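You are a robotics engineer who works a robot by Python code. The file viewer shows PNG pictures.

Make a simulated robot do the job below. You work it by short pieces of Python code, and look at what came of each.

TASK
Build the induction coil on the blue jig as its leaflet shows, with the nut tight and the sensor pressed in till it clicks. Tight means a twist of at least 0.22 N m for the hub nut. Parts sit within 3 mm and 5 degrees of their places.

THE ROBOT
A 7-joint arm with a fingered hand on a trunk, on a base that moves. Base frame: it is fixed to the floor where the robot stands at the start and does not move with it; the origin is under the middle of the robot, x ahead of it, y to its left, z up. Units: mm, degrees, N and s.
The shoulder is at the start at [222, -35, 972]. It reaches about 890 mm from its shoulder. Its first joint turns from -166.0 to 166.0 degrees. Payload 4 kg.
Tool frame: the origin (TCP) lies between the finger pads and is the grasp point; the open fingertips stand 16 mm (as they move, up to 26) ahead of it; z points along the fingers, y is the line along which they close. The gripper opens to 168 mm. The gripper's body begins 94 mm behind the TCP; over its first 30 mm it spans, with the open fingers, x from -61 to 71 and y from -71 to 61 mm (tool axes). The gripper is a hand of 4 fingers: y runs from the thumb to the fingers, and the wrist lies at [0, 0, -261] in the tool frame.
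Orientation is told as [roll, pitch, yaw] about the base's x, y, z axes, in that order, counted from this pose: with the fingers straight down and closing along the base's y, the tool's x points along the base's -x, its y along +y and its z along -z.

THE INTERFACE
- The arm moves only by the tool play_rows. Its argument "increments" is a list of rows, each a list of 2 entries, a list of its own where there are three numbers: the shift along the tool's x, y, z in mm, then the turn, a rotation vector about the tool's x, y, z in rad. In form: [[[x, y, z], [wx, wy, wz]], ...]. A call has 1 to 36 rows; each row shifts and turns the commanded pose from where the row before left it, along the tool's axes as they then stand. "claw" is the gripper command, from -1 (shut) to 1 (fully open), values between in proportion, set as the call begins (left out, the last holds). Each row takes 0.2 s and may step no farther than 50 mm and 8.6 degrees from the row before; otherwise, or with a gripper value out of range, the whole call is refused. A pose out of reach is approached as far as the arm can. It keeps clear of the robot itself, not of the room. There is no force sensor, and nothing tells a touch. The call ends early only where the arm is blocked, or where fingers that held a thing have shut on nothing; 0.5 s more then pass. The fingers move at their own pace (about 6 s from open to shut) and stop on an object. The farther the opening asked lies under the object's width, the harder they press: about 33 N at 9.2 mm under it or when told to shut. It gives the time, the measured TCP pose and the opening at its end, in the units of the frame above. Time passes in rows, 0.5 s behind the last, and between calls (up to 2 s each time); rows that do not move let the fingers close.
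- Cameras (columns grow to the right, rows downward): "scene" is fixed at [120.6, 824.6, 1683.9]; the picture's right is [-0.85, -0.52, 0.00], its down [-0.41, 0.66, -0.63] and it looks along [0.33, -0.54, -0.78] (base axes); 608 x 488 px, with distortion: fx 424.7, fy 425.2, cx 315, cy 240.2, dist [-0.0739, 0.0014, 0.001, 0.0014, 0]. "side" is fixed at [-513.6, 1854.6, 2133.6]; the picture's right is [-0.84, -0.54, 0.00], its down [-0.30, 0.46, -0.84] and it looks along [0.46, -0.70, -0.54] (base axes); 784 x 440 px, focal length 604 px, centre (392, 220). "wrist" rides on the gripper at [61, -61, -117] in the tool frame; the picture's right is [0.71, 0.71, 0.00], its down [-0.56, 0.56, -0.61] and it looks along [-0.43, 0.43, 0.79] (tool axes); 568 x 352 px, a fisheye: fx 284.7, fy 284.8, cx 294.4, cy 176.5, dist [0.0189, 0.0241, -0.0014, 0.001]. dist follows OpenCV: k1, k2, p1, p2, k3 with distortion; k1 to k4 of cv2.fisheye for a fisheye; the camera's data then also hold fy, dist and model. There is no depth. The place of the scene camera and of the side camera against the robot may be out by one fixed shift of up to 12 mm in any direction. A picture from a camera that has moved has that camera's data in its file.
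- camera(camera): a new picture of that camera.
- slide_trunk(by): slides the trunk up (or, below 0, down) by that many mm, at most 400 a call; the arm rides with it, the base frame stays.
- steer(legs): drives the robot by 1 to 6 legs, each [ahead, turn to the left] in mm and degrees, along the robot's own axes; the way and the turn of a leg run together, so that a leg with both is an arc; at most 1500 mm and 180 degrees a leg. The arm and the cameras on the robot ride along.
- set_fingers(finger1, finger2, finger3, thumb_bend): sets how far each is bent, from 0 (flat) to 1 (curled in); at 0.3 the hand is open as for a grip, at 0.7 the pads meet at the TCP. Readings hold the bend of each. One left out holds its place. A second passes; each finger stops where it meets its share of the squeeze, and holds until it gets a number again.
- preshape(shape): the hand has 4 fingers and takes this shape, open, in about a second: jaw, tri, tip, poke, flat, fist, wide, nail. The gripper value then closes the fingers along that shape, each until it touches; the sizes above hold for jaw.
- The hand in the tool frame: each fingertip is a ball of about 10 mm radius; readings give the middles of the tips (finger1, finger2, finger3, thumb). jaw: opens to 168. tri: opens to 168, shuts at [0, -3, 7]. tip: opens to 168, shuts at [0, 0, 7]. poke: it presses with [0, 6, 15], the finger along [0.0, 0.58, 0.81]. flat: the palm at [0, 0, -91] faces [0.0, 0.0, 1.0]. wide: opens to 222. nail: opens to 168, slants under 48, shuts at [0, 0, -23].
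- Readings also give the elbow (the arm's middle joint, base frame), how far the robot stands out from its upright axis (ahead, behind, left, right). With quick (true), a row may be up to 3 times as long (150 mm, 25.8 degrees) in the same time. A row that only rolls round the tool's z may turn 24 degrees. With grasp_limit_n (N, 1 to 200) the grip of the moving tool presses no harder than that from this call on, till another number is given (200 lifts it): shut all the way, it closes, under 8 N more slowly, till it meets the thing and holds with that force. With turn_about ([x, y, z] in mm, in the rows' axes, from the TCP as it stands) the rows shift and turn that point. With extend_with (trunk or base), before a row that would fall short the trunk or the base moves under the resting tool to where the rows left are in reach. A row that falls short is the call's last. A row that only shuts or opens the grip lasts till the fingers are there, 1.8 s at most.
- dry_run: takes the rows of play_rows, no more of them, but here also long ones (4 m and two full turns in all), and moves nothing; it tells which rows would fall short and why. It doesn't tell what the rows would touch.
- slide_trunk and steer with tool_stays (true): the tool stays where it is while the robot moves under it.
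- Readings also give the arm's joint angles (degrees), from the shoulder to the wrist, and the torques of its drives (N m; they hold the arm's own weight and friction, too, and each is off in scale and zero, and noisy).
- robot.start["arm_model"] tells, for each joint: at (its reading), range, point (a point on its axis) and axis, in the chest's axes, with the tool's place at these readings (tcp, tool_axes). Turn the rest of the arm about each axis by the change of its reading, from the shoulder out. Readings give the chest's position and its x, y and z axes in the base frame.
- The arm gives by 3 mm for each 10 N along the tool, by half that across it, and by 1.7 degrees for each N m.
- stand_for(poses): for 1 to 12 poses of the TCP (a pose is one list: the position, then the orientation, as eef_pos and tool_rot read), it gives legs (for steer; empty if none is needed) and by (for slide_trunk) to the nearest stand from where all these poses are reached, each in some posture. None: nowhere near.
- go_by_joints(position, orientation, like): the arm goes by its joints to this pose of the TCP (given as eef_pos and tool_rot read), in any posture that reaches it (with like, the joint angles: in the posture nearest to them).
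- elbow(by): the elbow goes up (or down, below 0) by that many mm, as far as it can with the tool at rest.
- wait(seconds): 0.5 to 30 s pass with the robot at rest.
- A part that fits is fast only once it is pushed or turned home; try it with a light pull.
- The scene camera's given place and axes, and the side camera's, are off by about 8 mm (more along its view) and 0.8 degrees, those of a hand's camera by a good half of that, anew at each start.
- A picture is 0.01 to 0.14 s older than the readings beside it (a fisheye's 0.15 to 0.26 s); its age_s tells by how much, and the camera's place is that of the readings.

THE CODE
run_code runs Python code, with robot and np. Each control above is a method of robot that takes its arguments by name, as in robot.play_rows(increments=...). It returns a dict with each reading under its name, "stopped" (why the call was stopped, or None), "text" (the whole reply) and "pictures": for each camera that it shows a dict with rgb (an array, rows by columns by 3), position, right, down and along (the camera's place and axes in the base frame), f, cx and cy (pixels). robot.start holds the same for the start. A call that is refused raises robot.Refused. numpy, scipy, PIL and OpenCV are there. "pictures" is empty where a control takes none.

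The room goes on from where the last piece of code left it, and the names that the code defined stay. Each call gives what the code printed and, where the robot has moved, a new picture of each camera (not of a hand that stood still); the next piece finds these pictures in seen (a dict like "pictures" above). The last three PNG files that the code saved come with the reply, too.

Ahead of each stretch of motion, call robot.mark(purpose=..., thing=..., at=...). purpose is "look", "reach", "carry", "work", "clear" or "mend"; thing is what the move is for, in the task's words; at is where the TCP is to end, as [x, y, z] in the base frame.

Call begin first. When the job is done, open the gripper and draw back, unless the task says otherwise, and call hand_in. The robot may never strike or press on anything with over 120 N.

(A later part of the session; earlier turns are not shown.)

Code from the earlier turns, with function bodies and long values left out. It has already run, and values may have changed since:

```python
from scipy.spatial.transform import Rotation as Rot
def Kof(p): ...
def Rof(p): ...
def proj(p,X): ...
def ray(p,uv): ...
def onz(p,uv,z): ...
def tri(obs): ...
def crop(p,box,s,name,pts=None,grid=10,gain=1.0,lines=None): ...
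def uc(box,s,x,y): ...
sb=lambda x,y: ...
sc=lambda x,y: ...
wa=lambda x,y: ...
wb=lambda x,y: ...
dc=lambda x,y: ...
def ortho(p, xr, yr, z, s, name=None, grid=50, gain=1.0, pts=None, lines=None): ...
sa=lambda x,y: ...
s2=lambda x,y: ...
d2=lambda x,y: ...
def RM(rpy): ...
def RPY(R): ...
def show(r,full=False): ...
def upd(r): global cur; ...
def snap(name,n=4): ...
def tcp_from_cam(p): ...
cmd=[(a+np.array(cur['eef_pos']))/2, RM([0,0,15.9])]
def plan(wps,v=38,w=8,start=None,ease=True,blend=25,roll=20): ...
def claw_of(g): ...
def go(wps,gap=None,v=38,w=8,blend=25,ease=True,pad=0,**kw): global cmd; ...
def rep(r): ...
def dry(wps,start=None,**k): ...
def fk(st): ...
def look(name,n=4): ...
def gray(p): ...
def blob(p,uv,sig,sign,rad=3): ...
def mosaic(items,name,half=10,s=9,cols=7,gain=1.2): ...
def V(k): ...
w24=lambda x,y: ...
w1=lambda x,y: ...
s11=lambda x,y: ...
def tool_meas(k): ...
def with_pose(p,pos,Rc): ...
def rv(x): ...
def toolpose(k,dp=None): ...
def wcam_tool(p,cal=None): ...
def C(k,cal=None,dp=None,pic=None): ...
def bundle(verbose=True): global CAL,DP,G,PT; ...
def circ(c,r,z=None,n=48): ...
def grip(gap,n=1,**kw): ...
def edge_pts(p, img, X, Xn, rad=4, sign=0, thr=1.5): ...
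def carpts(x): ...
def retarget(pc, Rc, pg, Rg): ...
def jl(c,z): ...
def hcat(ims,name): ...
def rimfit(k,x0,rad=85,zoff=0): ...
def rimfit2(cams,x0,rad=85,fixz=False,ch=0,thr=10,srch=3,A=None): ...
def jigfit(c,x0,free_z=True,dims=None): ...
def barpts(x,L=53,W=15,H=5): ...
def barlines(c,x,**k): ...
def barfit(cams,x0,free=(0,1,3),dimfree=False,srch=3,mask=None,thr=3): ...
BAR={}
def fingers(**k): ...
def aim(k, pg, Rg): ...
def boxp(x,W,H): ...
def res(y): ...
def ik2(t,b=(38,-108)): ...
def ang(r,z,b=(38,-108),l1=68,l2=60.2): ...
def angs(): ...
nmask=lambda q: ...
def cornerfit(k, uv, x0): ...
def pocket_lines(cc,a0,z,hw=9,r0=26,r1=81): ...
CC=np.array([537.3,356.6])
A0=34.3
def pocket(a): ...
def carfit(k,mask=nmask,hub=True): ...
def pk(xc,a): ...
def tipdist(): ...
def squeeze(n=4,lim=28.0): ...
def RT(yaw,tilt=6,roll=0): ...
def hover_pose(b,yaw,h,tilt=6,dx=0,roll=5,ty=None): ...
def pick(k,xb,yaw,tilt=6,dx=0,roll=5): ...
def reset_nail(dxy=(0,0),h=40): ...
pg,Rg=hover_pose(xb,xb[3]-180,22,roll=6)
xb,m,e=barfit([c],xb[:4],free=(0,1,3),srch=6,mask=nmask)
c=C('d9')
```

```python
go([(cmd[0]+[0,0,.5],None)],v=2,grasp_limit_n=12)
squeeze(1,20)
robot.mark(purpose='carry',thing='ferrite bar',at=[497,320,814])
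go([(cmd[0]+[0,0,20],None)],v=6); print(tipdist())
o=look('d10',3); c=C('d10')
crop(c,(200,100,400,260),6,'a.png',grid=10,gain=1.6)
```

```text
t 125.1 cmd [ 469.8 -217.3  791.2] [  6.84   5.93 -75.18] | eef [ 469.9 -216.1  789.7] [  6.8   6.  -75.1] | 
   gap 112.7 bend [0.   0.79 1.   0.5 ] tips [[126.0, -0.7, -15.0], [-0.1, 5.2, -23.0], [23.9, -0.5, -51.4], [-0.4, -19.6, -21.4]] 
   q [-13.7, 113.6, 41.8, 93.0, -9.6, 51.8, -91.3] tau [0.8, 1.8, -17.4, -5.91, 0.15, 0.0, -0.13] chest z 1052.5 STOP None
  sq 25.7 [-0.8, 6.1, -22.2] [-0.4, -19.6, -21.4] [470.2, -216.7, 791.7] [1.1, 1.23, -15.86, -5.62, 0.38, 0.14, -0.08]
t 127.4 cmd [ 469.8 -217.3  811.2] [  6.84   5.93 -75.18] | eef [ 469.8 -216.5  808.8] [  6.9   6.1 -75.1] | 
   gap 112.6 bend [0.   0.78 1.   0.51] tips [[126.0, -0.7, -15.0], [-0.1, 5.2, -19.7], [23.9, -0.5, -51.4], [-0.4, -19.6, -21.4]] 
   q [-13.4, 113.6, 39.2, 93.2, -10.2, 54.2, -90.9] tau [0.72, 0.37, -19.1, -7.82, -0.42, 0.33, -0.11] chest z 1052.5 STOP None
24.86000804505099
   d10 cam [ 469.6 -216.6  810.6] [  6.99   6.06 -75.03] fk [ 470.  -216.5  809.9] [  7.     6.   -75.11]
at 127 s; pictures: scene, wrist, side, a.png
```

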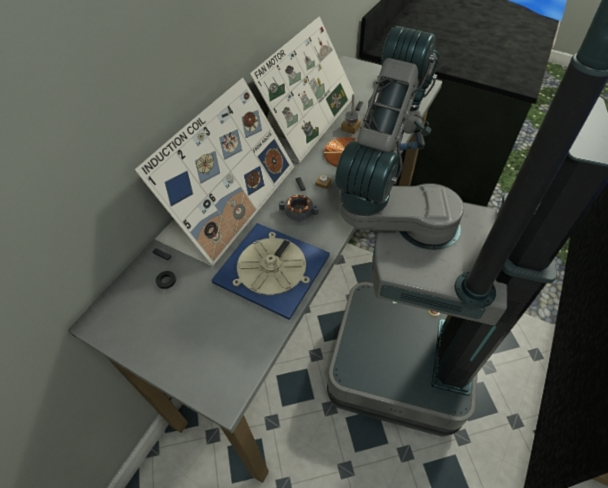

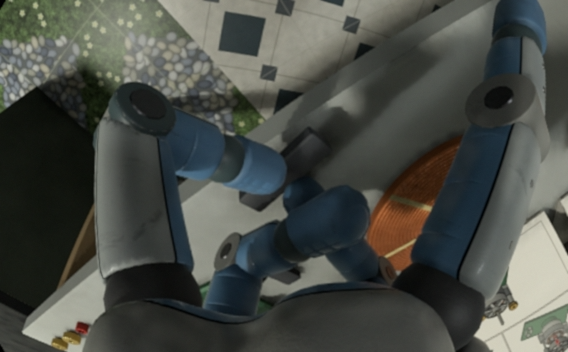

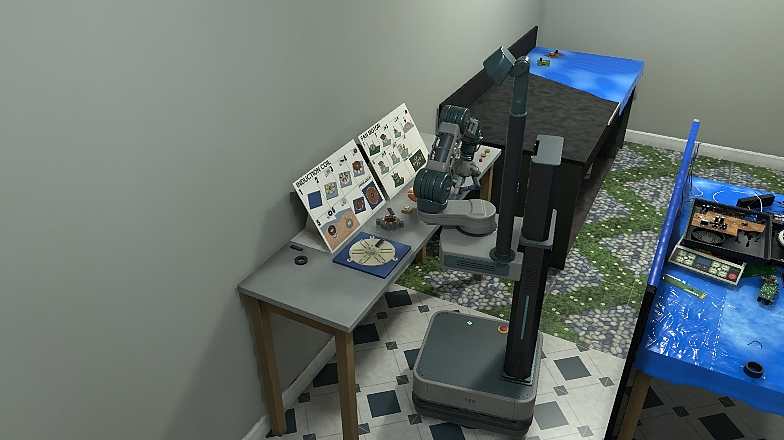

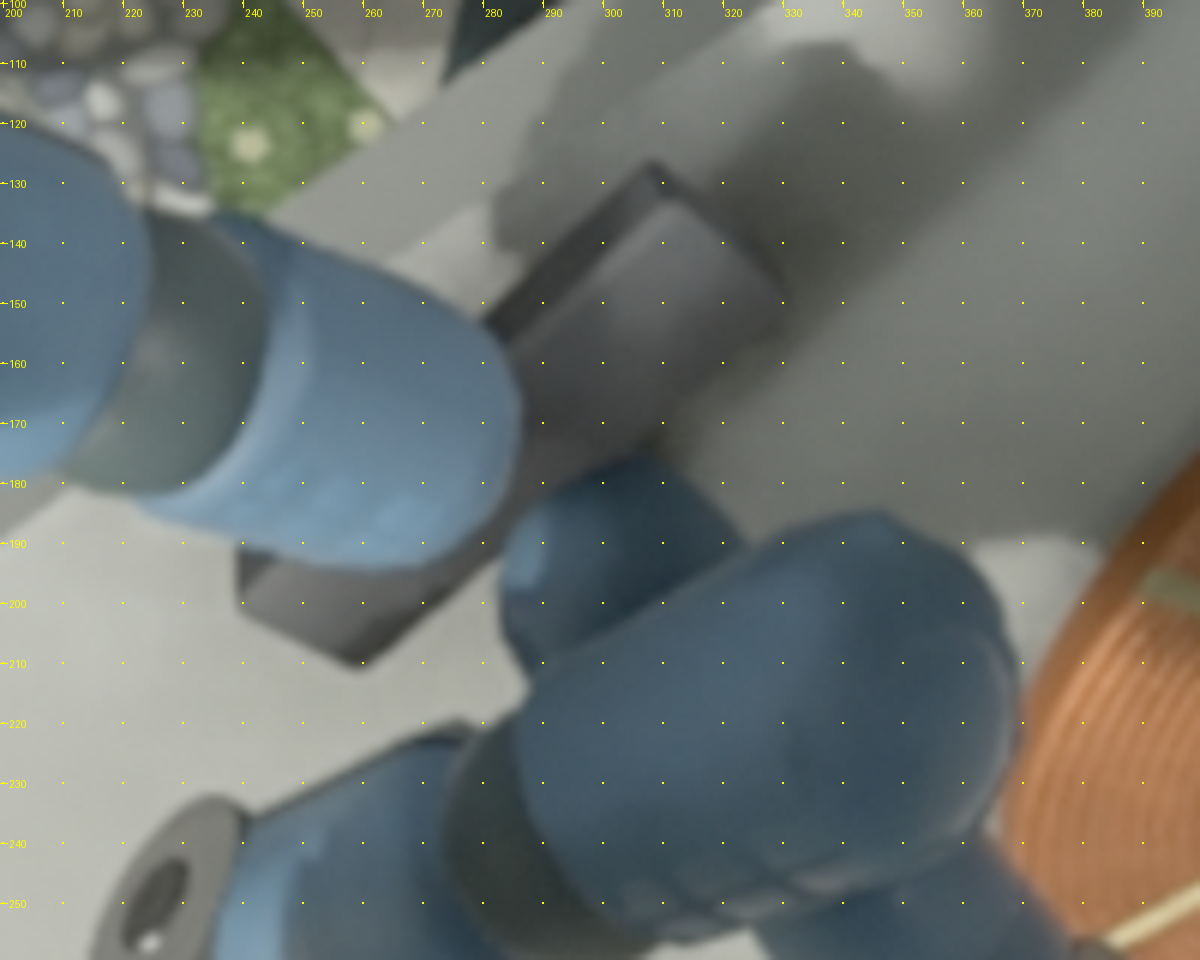

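```python
xh,e=cornerfit('d10',np.array([(311.5,132),(332,150),(259.5,212),(238.8,201),(308.3,125.5)]),[467,-220,818,105,0,0]); print(xh.round(2),e)
p,R=toolpose('d10'); bt=R.T@(xh[:3]-p); print(bt)
def Rbar(x): return Rot.from_euler('xyz',[x[4],x[5],x[3]],degrees=True).as_matrix()
bR=R.T@Rbar(xh)
def held_now(k):
    p,R=toolpose(k); e=Rot.from_matrix(R@bR).as_euler('xyz',degrees=True); return np.r_[p+R@bt,e[2],e[0],e[1]]
Rg=RT(-145.7,6,3); pg=pk(np.r_[CC,817],214.3)+[0,0,13]-Rg@bt; print(pg)
go([([485,-205,855],None),([525,40,857],RT(-100,6,5)),([pg[0],pg[1]-6,853],Rg),(pg,None)],v=30,blend=25,pad=1)
print(tipdist())
o=look('d11',4); c=C('d11'); xc=carfit('d11')
x0=held_now('d11'); print(x0.round(2))
xh2,m,e=barfit([c],x0,free=(0,1,2,3),srch=3,mask=nmask); print(xh2.round(2),m,e,pk(xc,214.3))
def showplace(c,xc,xh,name='b.png'):
    crop(c,(170,20,440,250),4.5,name,grid=10,gain=1.2,lines=[proj(c,L) for L in pocket_lines(xc,A0,xc[2]+4,r0=25.5,r1=80.7)]+barlines(c,xh[:6],L=52,W=14.8,H=5.5)[:2]+[proj(c,circ(xc,r,xc[2]+z)) for r,z in((4.5,26.2),(12,26.2))])
showplace(c,xc,xh2)
```

```text
[ 463.66 -221.41  813.33  104.9     2.02    0.13] 0.6679646515458444
[-2.74899449 -6.70785107 -4.67876045]
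[499.97868381 322.73591913 825.98973406]
t 132.5 cmd [500.  322.7 826. ] [   3.     6.  -145.7] | eef [500.6 324.2 824.7] [   3.1    6.3 -145.5] | 
   gap 112.6 bend [0.   0.78 1.   0.51] tips [[126.0, -0.7, -15.0], [-0.1, 5.2, -19.7], [23.9, -0.5, -51.4], [-0.4, -19.6, -21.4]] 
   q [-89.0, 90.7, 11.0, 135.4, 0.8, 26.6, 69.4] tau [-0.25, -0.13, -11.28, -7.06, 0.01, -0.31, -0.04] chest z 1052.0 STOP None
24.86000804505099
   d11 cam [501.  322.8 826.2] [   3.12    6.33 -145.4 ] fk [500.1 325.3 825.2] [   3.11    6.31 -145.44]
   carrier [537.07 356.05 816.72] 39 24 0.19
[493.87 328.32 829.31  34.94   5.85  -0.15]
[493.91 328.72 829.54  34.73   5.85  -0.15  52.    14.8    5.5 ] 31 0.11010364334838255 [493.2001094  326.13172056 816.71991357]
at 132 s; pictures: scene, wrist, side, b.png
```

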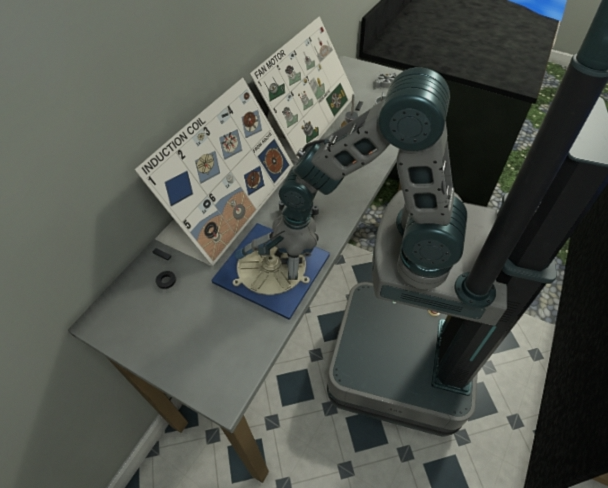

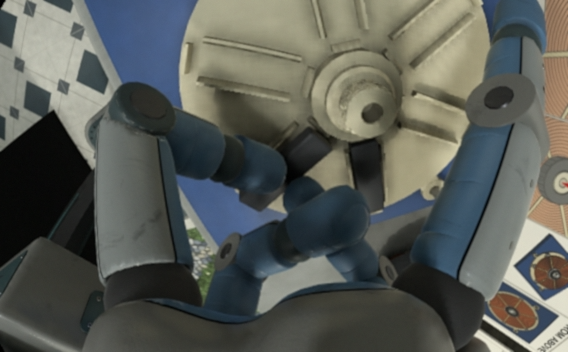

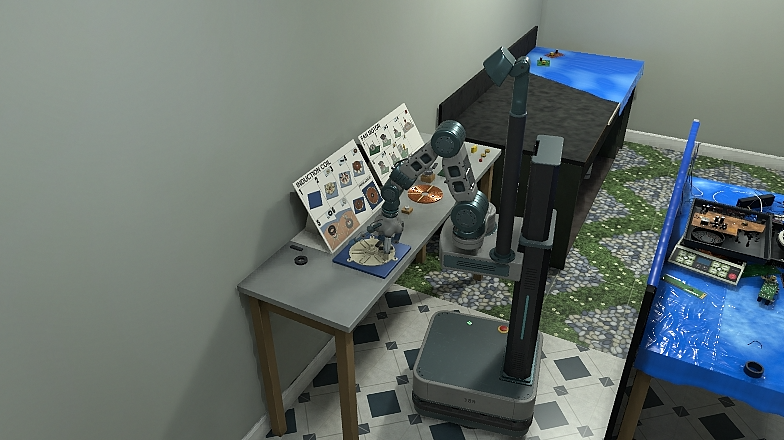

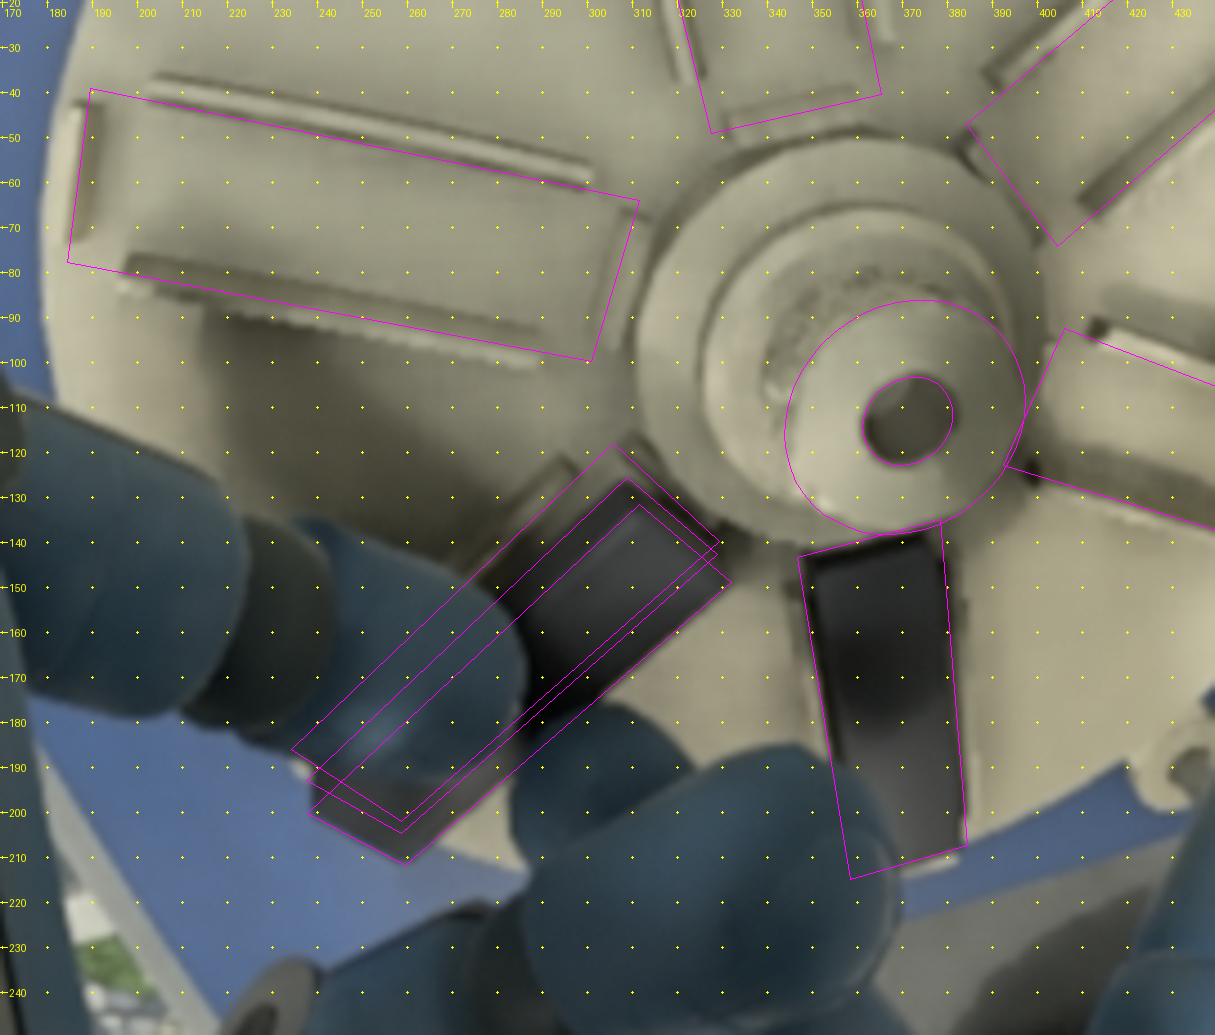

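```python
def fixdepth(k,xh,zt=-7.0):
    p,R=toolpose(k); c=C(k); a=R.T@(c['position']-p); b=R.T@(xh[:3]-p); b=a+(b-a)*(zt-a[2])/(b[2]-a[2]); x=np.array(xh[:6]); x[:3]=p+R@b; return x,b
def lower(k,xh,xc,a,h=3.5):
    x,b=fixdepth(k,xh); da=(a-x[3]+90)%180-90
    pg,Rg=retarget(x[:3],np.eye(3),pk(xc,a)+[0,0,h],rv([0,0,da])); print('  in hand',b.round(1),'corr',(pg-cmd[0]).round(1),round(da,1))
    assert np.abs(pg-cmd[0])[:2].max()<7 and abs(da)<8
    go([(pg+[0,0,6.5],Rg),(pg,None)],v=3.5,blend=2,pad=1)
lower('d11',xh2,xc,214.3)
o=look('d12',4); c=C('d12'); xc=carfit('d12'); x0=held_now('d12'); print(fixdepth('d12',x0)[0].round(2),pk(xc,214.3),tipdist())
showplace(c,xc,x0)
```

```text
in hand [-1.3 -8.  -7. ] corr [ -0.9  -4.1 -11.5] -0.4
t 134.1 cmd [499.1 318.6 814.5] [   3.      6.   -146.13] | eef [499.9 320.4 814.5] [   3.1    6.3 -146. ] | 
   gap 112.7 bend [0.   0.78 1.   0.51] tips [[126.0, -0.7, -15.0], [0.0, 5.0, -20.6], [23.9, -0.5, -51.4], [-0.4, -19.6, -21.4]] 
   q [-88.6, 91.0, 12.7, 136.3, 0.8, 24.0, 69.3] tau [0.01, 0.51, -10.68, -5.78, -0.14, -0.18, -0.12] chest z 1052.0 STOP None
   d12 cam [500.6 318.9 816. ] [   3.06    6.41 -146.  ] fk [499.3 321.2 814.4] [   3.14    6.31 -146.01]
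   carrier [537.47 355.8  817.75] 37 24 0.17
[493.45 326.03 821.18  34.39   5.86  -0.18] [493.60235011 325.87177289 817.75301687] 24.616254792311523
at 134 s; pictures: scene, wrist, side, b.png
```

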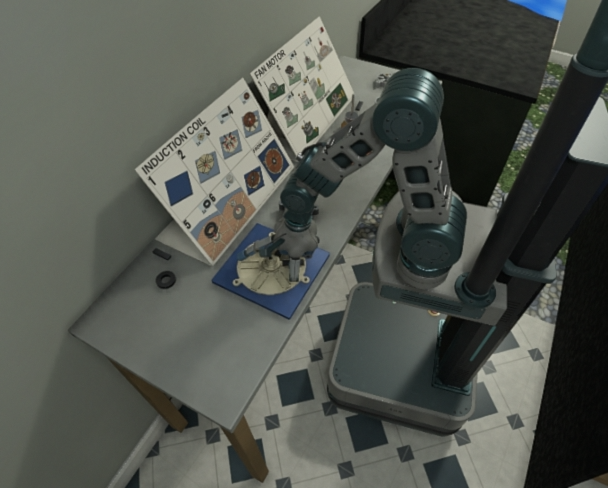

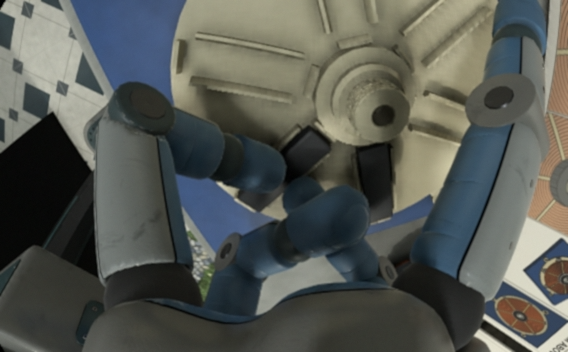

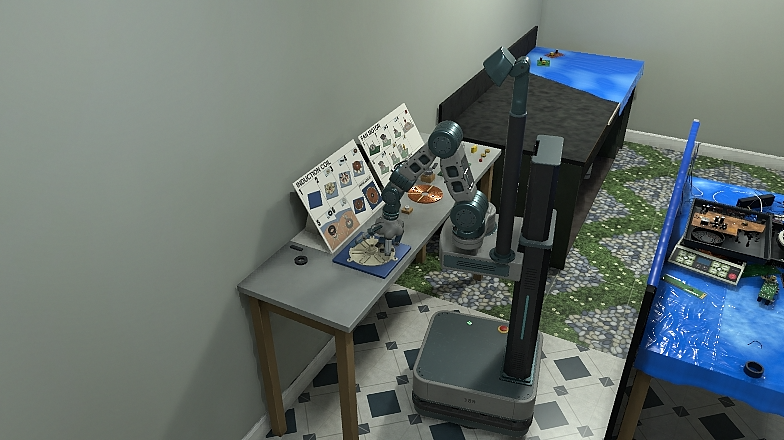

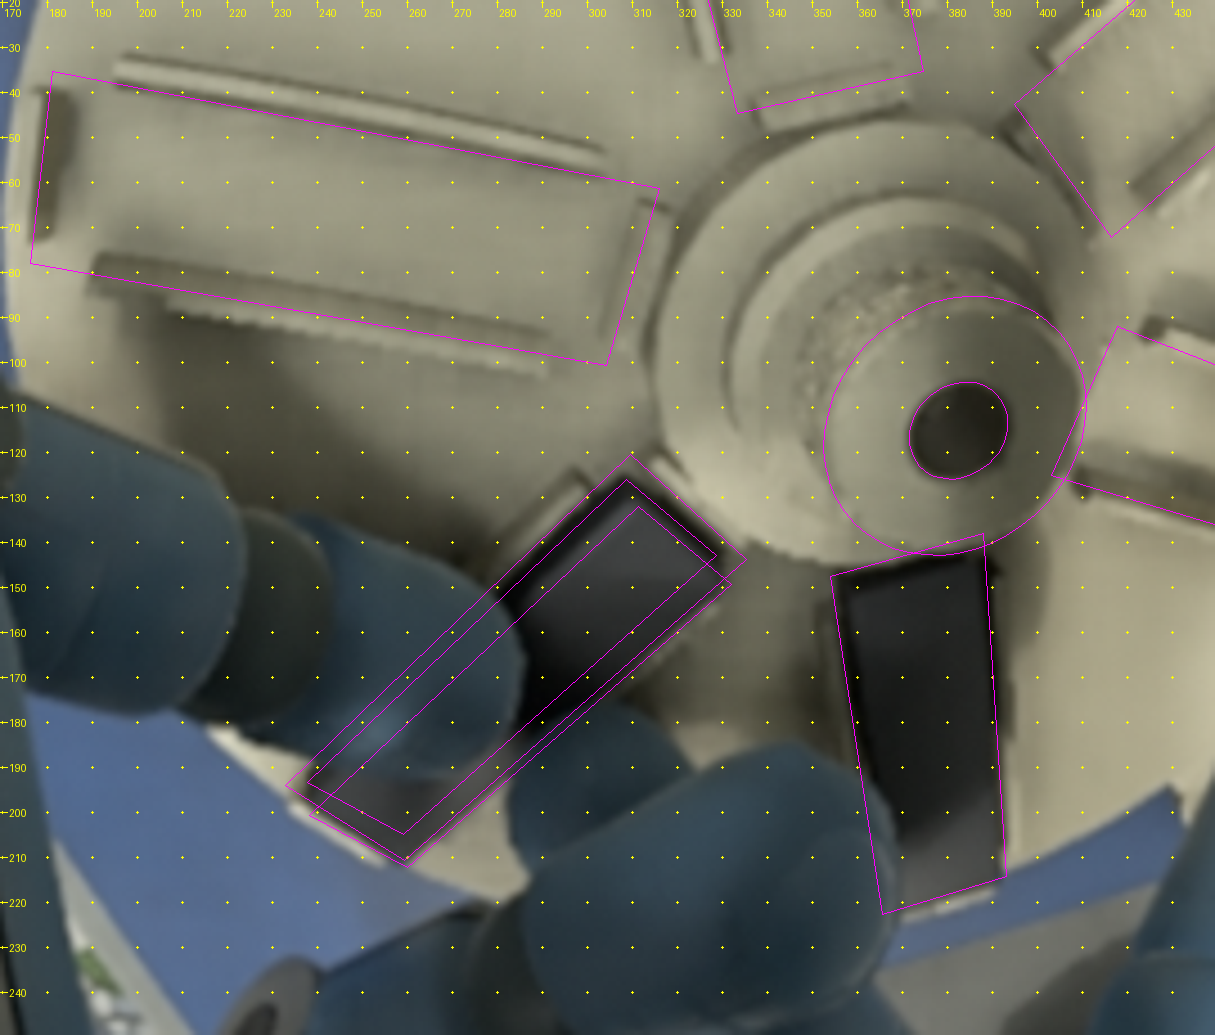

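```python
robot.mark(purpose='clear',thing='ferrite bar',at=[515,300,895])
go([(cmd[0]+[0,0,45],None),(cmd[0]+[16,-18,80],None)],gap=17,v=22,grasp_limit_n=45)
o=look('d13',4); c=C('d13')
crop(c,(150,0,450,220),4,'b.png',grid=0,gain=1.3)
def fkf(phi,psi):
    phi,psi=np.radians([phi,psi]); K=np.array([38+68*np.sin(phi),-108+68*np.cos(phi)]); return K,K+60.2*np.array([np.sin(phi-psi),np.cos(phi-psi)])
def hand_spheres(cfg):
    S=[]; lab=[]
    for i,(d,(phi,psi)) in enumerate(zip(([1,0],[0,1],[-1,0],[0,-1]),cfg)):
        K,T=fkf(phi,psi); B=np.array([38,-108.])
        for t in np.linspace(0,1,8): q=B+t*(K-B); S.append([d[0]*q[0],d[1]*q[0],q[1],18 if t<.2 else 13]); lab.append(f'f{i+1}prox')
        for t in np.linspace(.12,1,9): q=K+t*(T-K); S.append([d[0]*q[0],d[1]*q[0],q[1],11.5-1.9*t]); lab.append(f'f{i+1}dist' if t<.8 else f'f{i+1}tip')
    for z,r in((-120,38),(-145,42),(-175,36),(-205,38),(-235,40),(-261,52)): S.append([0,0,z,r]); lab.append(f'body{z}')
    S.append([68,-68,-127,24]); lab.append('cam')
    return np.array(S),lab
TR=rv([0,0,4.3])
def sd_cyl(P_,c,r,top): a=np.hypot(P_[:,0]-c[0],P_[:,1]-c[1])-r; b=P_[:,2]-top; return np.hypot(np.maximum(a,0),np.maximum(b,0))+np.minimum(np.maximum(a,b),0)
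def sd_box(P_,c,h,Rm=TR): q=np.abs((P_-c)@Rm)-h; return np.linalg.norm(np.maximum(q,0),axis=1)+np.minimum(q.max(1),0)
RL=TR@rv([0,30,0])
ENV={'leaf1':lambda P_:sd_box(P_,np.array([682.7,220.3,805])+RL@[2.5,0,148],[2.5,210.5,151],RL),
'stator':lambda P_:np.minimum(sd_cyl(P_,(585,160),39,832),sd_cyl(P_,(585,160),31,840)),'earN':lambda P_:sd_cyl(P_,(541.2,143.3),9.5,831),'earF':lambda P_:sd_cyl(P_,(628.8,176.3),9.5,831),
'sblock':lambda P_:sd_box(P_,[586.6,25.3,801],[20,20,14]),'sensor':lambda P_:sd_cyl(P_,(586.6,25.3),11.5,825),'coil':lambda P_:sd_cyl(P_,(591.6,-133.5),78,807),
'wall':lambda P_:-((P_-[857,470,0])@TR)[:,0]}
NAILCFG=[(43.5,0),(30,95),(-2,98.5),(30,95)]
def clear(p,R,cfg=NAILCFG,n=4):
    S,lab=hand_spheres(cfg); P_=S[:,:3]@R.T+p; out=[]
    for k,f in ENV.items(): d=f(P_)-S[:,3]; i=d.argmin(); out.append((round(float(d[i]),1),k,lab[i]))
    return sorted(out)[:n]
b=BAR['C']
for yaw in(-38.7,-33,-28,141.3):
    for tilt in(6,12):
        for dx in(0,-5):
            pg,Rg=hover_pose(b,yaw,0,tilt,dx,7,ty=-18); print(yaw,tilt,dx,clear(pg,Rg))
```

```text
t 135.6 cmd [515.1 300.6 894.5] [   3.      6.   -146.13] | eef [515.4 302.7 894.6] [   3.1    6.3 -146. ] | 
   gap 17.3 bend [0.05 0.74 0.12 0.52] tips [[123.9, 0.5, -12.2], [0.5, 18.5, -22.6], [-116.1, 0.5, -6.4], [0.0, -17.8, -23.3]] 
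   q [-85.1, 92.1, -0.5, 131.6, 0.1, 42.0, 65.0] tau [0.09, -0.33, -8.88, -7.96, -0.02, -0.45, -0.05] chest z 1052.0 STOP None
   d13 cam [514.6 301.6 894.7] [   2.97    6.3  -145.97] fk [514.6 303.6 894.7] [   2.99    6.23 -146.02]
-38.7 6 0 [(-16.2, 'earN', 'f1tip'), (-9.1, 'stator', 'f1dist'), (-3.3, 'sensor', 'f4dist'), (-2.4, 'sblock', 'f4dist')]
-38.7 6 -5 [(-17.0, 'earN', 'f1tip'), (-7.9, 'sensor', 'f4dist'), (-7.8, 'stator', 'f1dist'), (-3.4, 'sblock', 'f4dist')]
-38.7 12 0 [(-9.2, 'earN', 'f1tip'), (-5.8, 'stator', 'f1tip'), (-2.3, 'sblock', 'f4dist'), (-1.9, 'sensor', 'f4dist')]
-38.7 12 -5 [(-8.2, 'earN', 'f1tip'), (-6.4, 'sensor', 'f4dist'), (-3.5, 'stator', 'f1tip'), (-2.9, 'sblock', 'f4dist')]
-33 6 0 [(-9.4, 'earN', 'f1tip'), (-0.9, 'sblock', 'f4dist'), (1.5, 'stator', 'f1dist'), (2.7, 'sensor', 'f4dist')]
-33 6 -5 [(-9.1, 'earN', 'f1tip'), (-2.2, 'sensor', 'f4dist'), (-2.1, 'sblock', 'f4dist'), (2.6, 'stator', 'f1dist')]
-33 12 0 [(-9.2, 'earN', 'f1tip'), (-0.5, 'sblock', 'f4dist'), (3.9, 'stator', 'f1dist'), (4.1, 'sensor', 'f4dist')]
-33 12 -5 [(-8.0, 'earN', 'f1tip'), (-1.3, 'sblock', 'f4dist'), (-0.6, 'sensor', 'f4dist'), (5.9, 'stator', 'f1dist')]
-28 6 0 [(1.0, 'sblock', 'f4dist'), (1.6, 'earN', 'f1tip'), (8.0, 'sensor', 'f4dist'), (10.4, 'stator', 'f1dist')]
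-28 6 -5 [(-0.6, 'sblock', 'f4dist'), (1.9, 'earN', 'f1tip'), (3.0, 'sensor', 'f4dist'), (11.7, 'stator', 'f1dist')]
-28 12 0 [(1.5, 'earN', 'f1tip'), (1.5, 'sblock', 'f4dist'), (9.5, 'sensor', 'f4dist'), (12.6, 'stator', 'f1dist')]
-28 12 -5 [(0.3, 'sblock', 'f4dist'), (2.2, 'earN', 'f1tip'), (4.6, 'sensor', 'f4dist'), (14.5, 'stator', 'f1dist')]
141.3 6 0 [(-6.3, 'leaf1', 'cam'), (3.4, 'sensor', 'f2dist'), (6.1, 'sblock', 'f2dist'), (22.0, 'stator', 'f3prox')]
141.3 6 -5 [(-9.1, 'leaf1', 'cam'), (6.3, 'sensor', 'f2dist'), (8.6, 'sblock', 'f2dist'), (26.3, 'stator', 'f3prox')]
141.3 12 0 [(-1.4, 'leaf1', 'f1dist'), (2.0, 'sensor', 'f2dist'), (5.2, 'sblock', 'f2dist'), (18.4, 'stator', 'f3prox')]
141.3 12 -5 [(-0.3, 'leaf1', 'f1dist'), (4.9, 'sensor', 'f2dist'), (7.9, 'sblock', 'f2dist'), (22.8, 'stator', 'f3prox')]
at 136 s; pictures: scene, wrist, side, b.png
```

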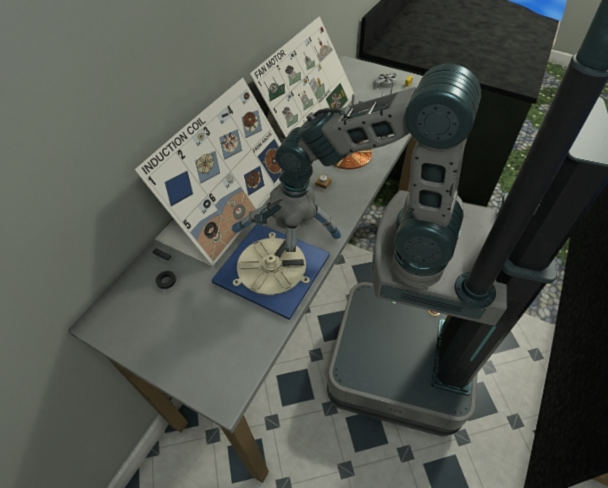

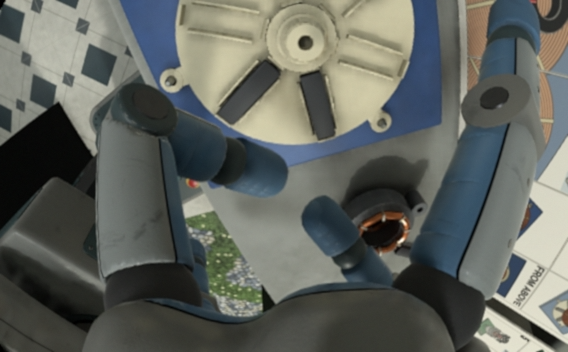

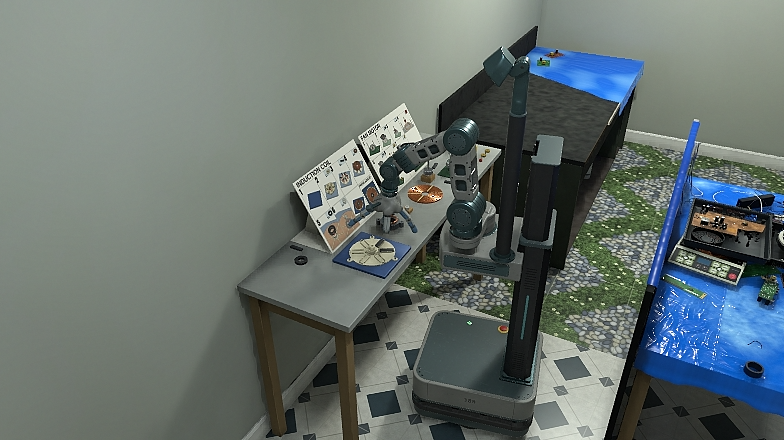

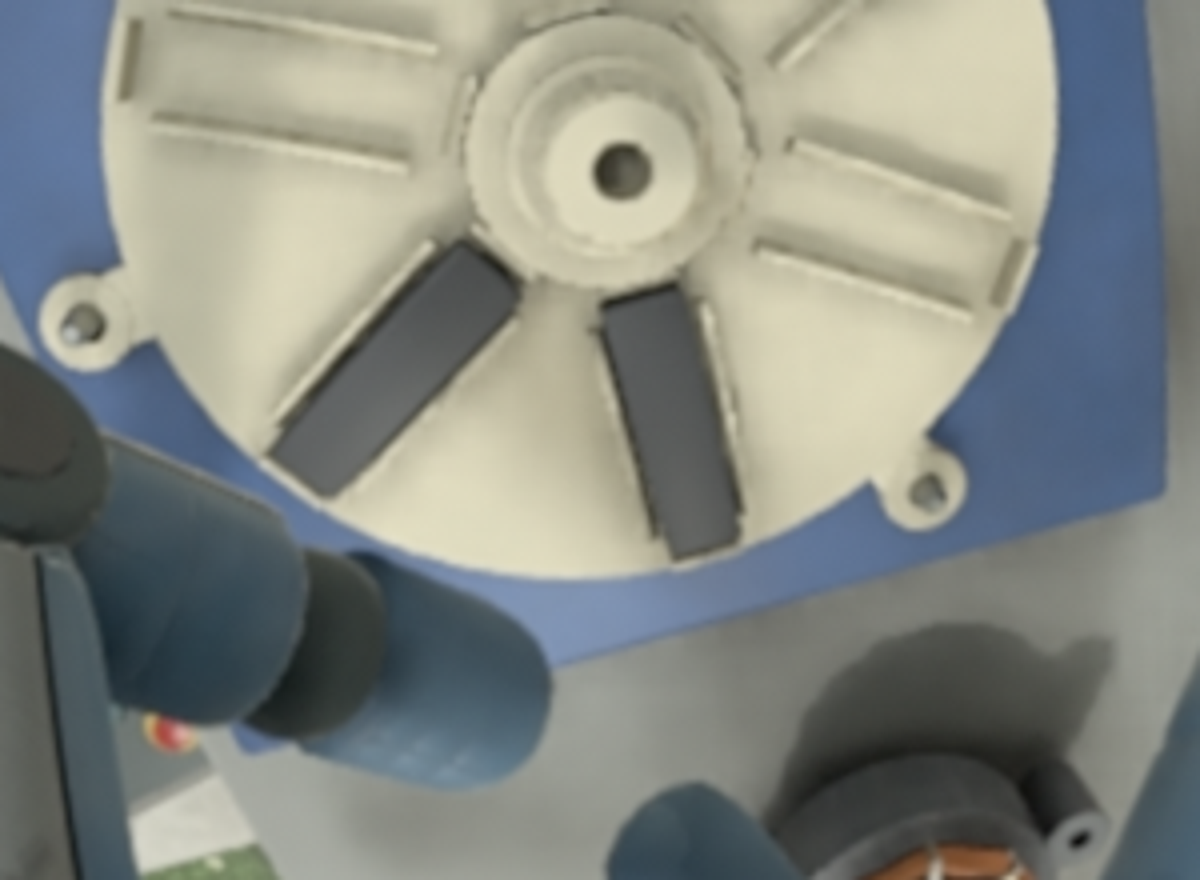

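```python
import inspect
o=snap('s136',4)
cs=C('S',pic='s136'); cd=C('D',pic='s136')
crop(cs,(0,0,608,488),2.2,'a.png')
crop(cd,(200,80,600,380),3.2,'b.png')
crop(o['wrist'],(0,0,568,352),2,'c.png')
```

```text
at 136 s; pictures: a.png, b.png, c.png
```

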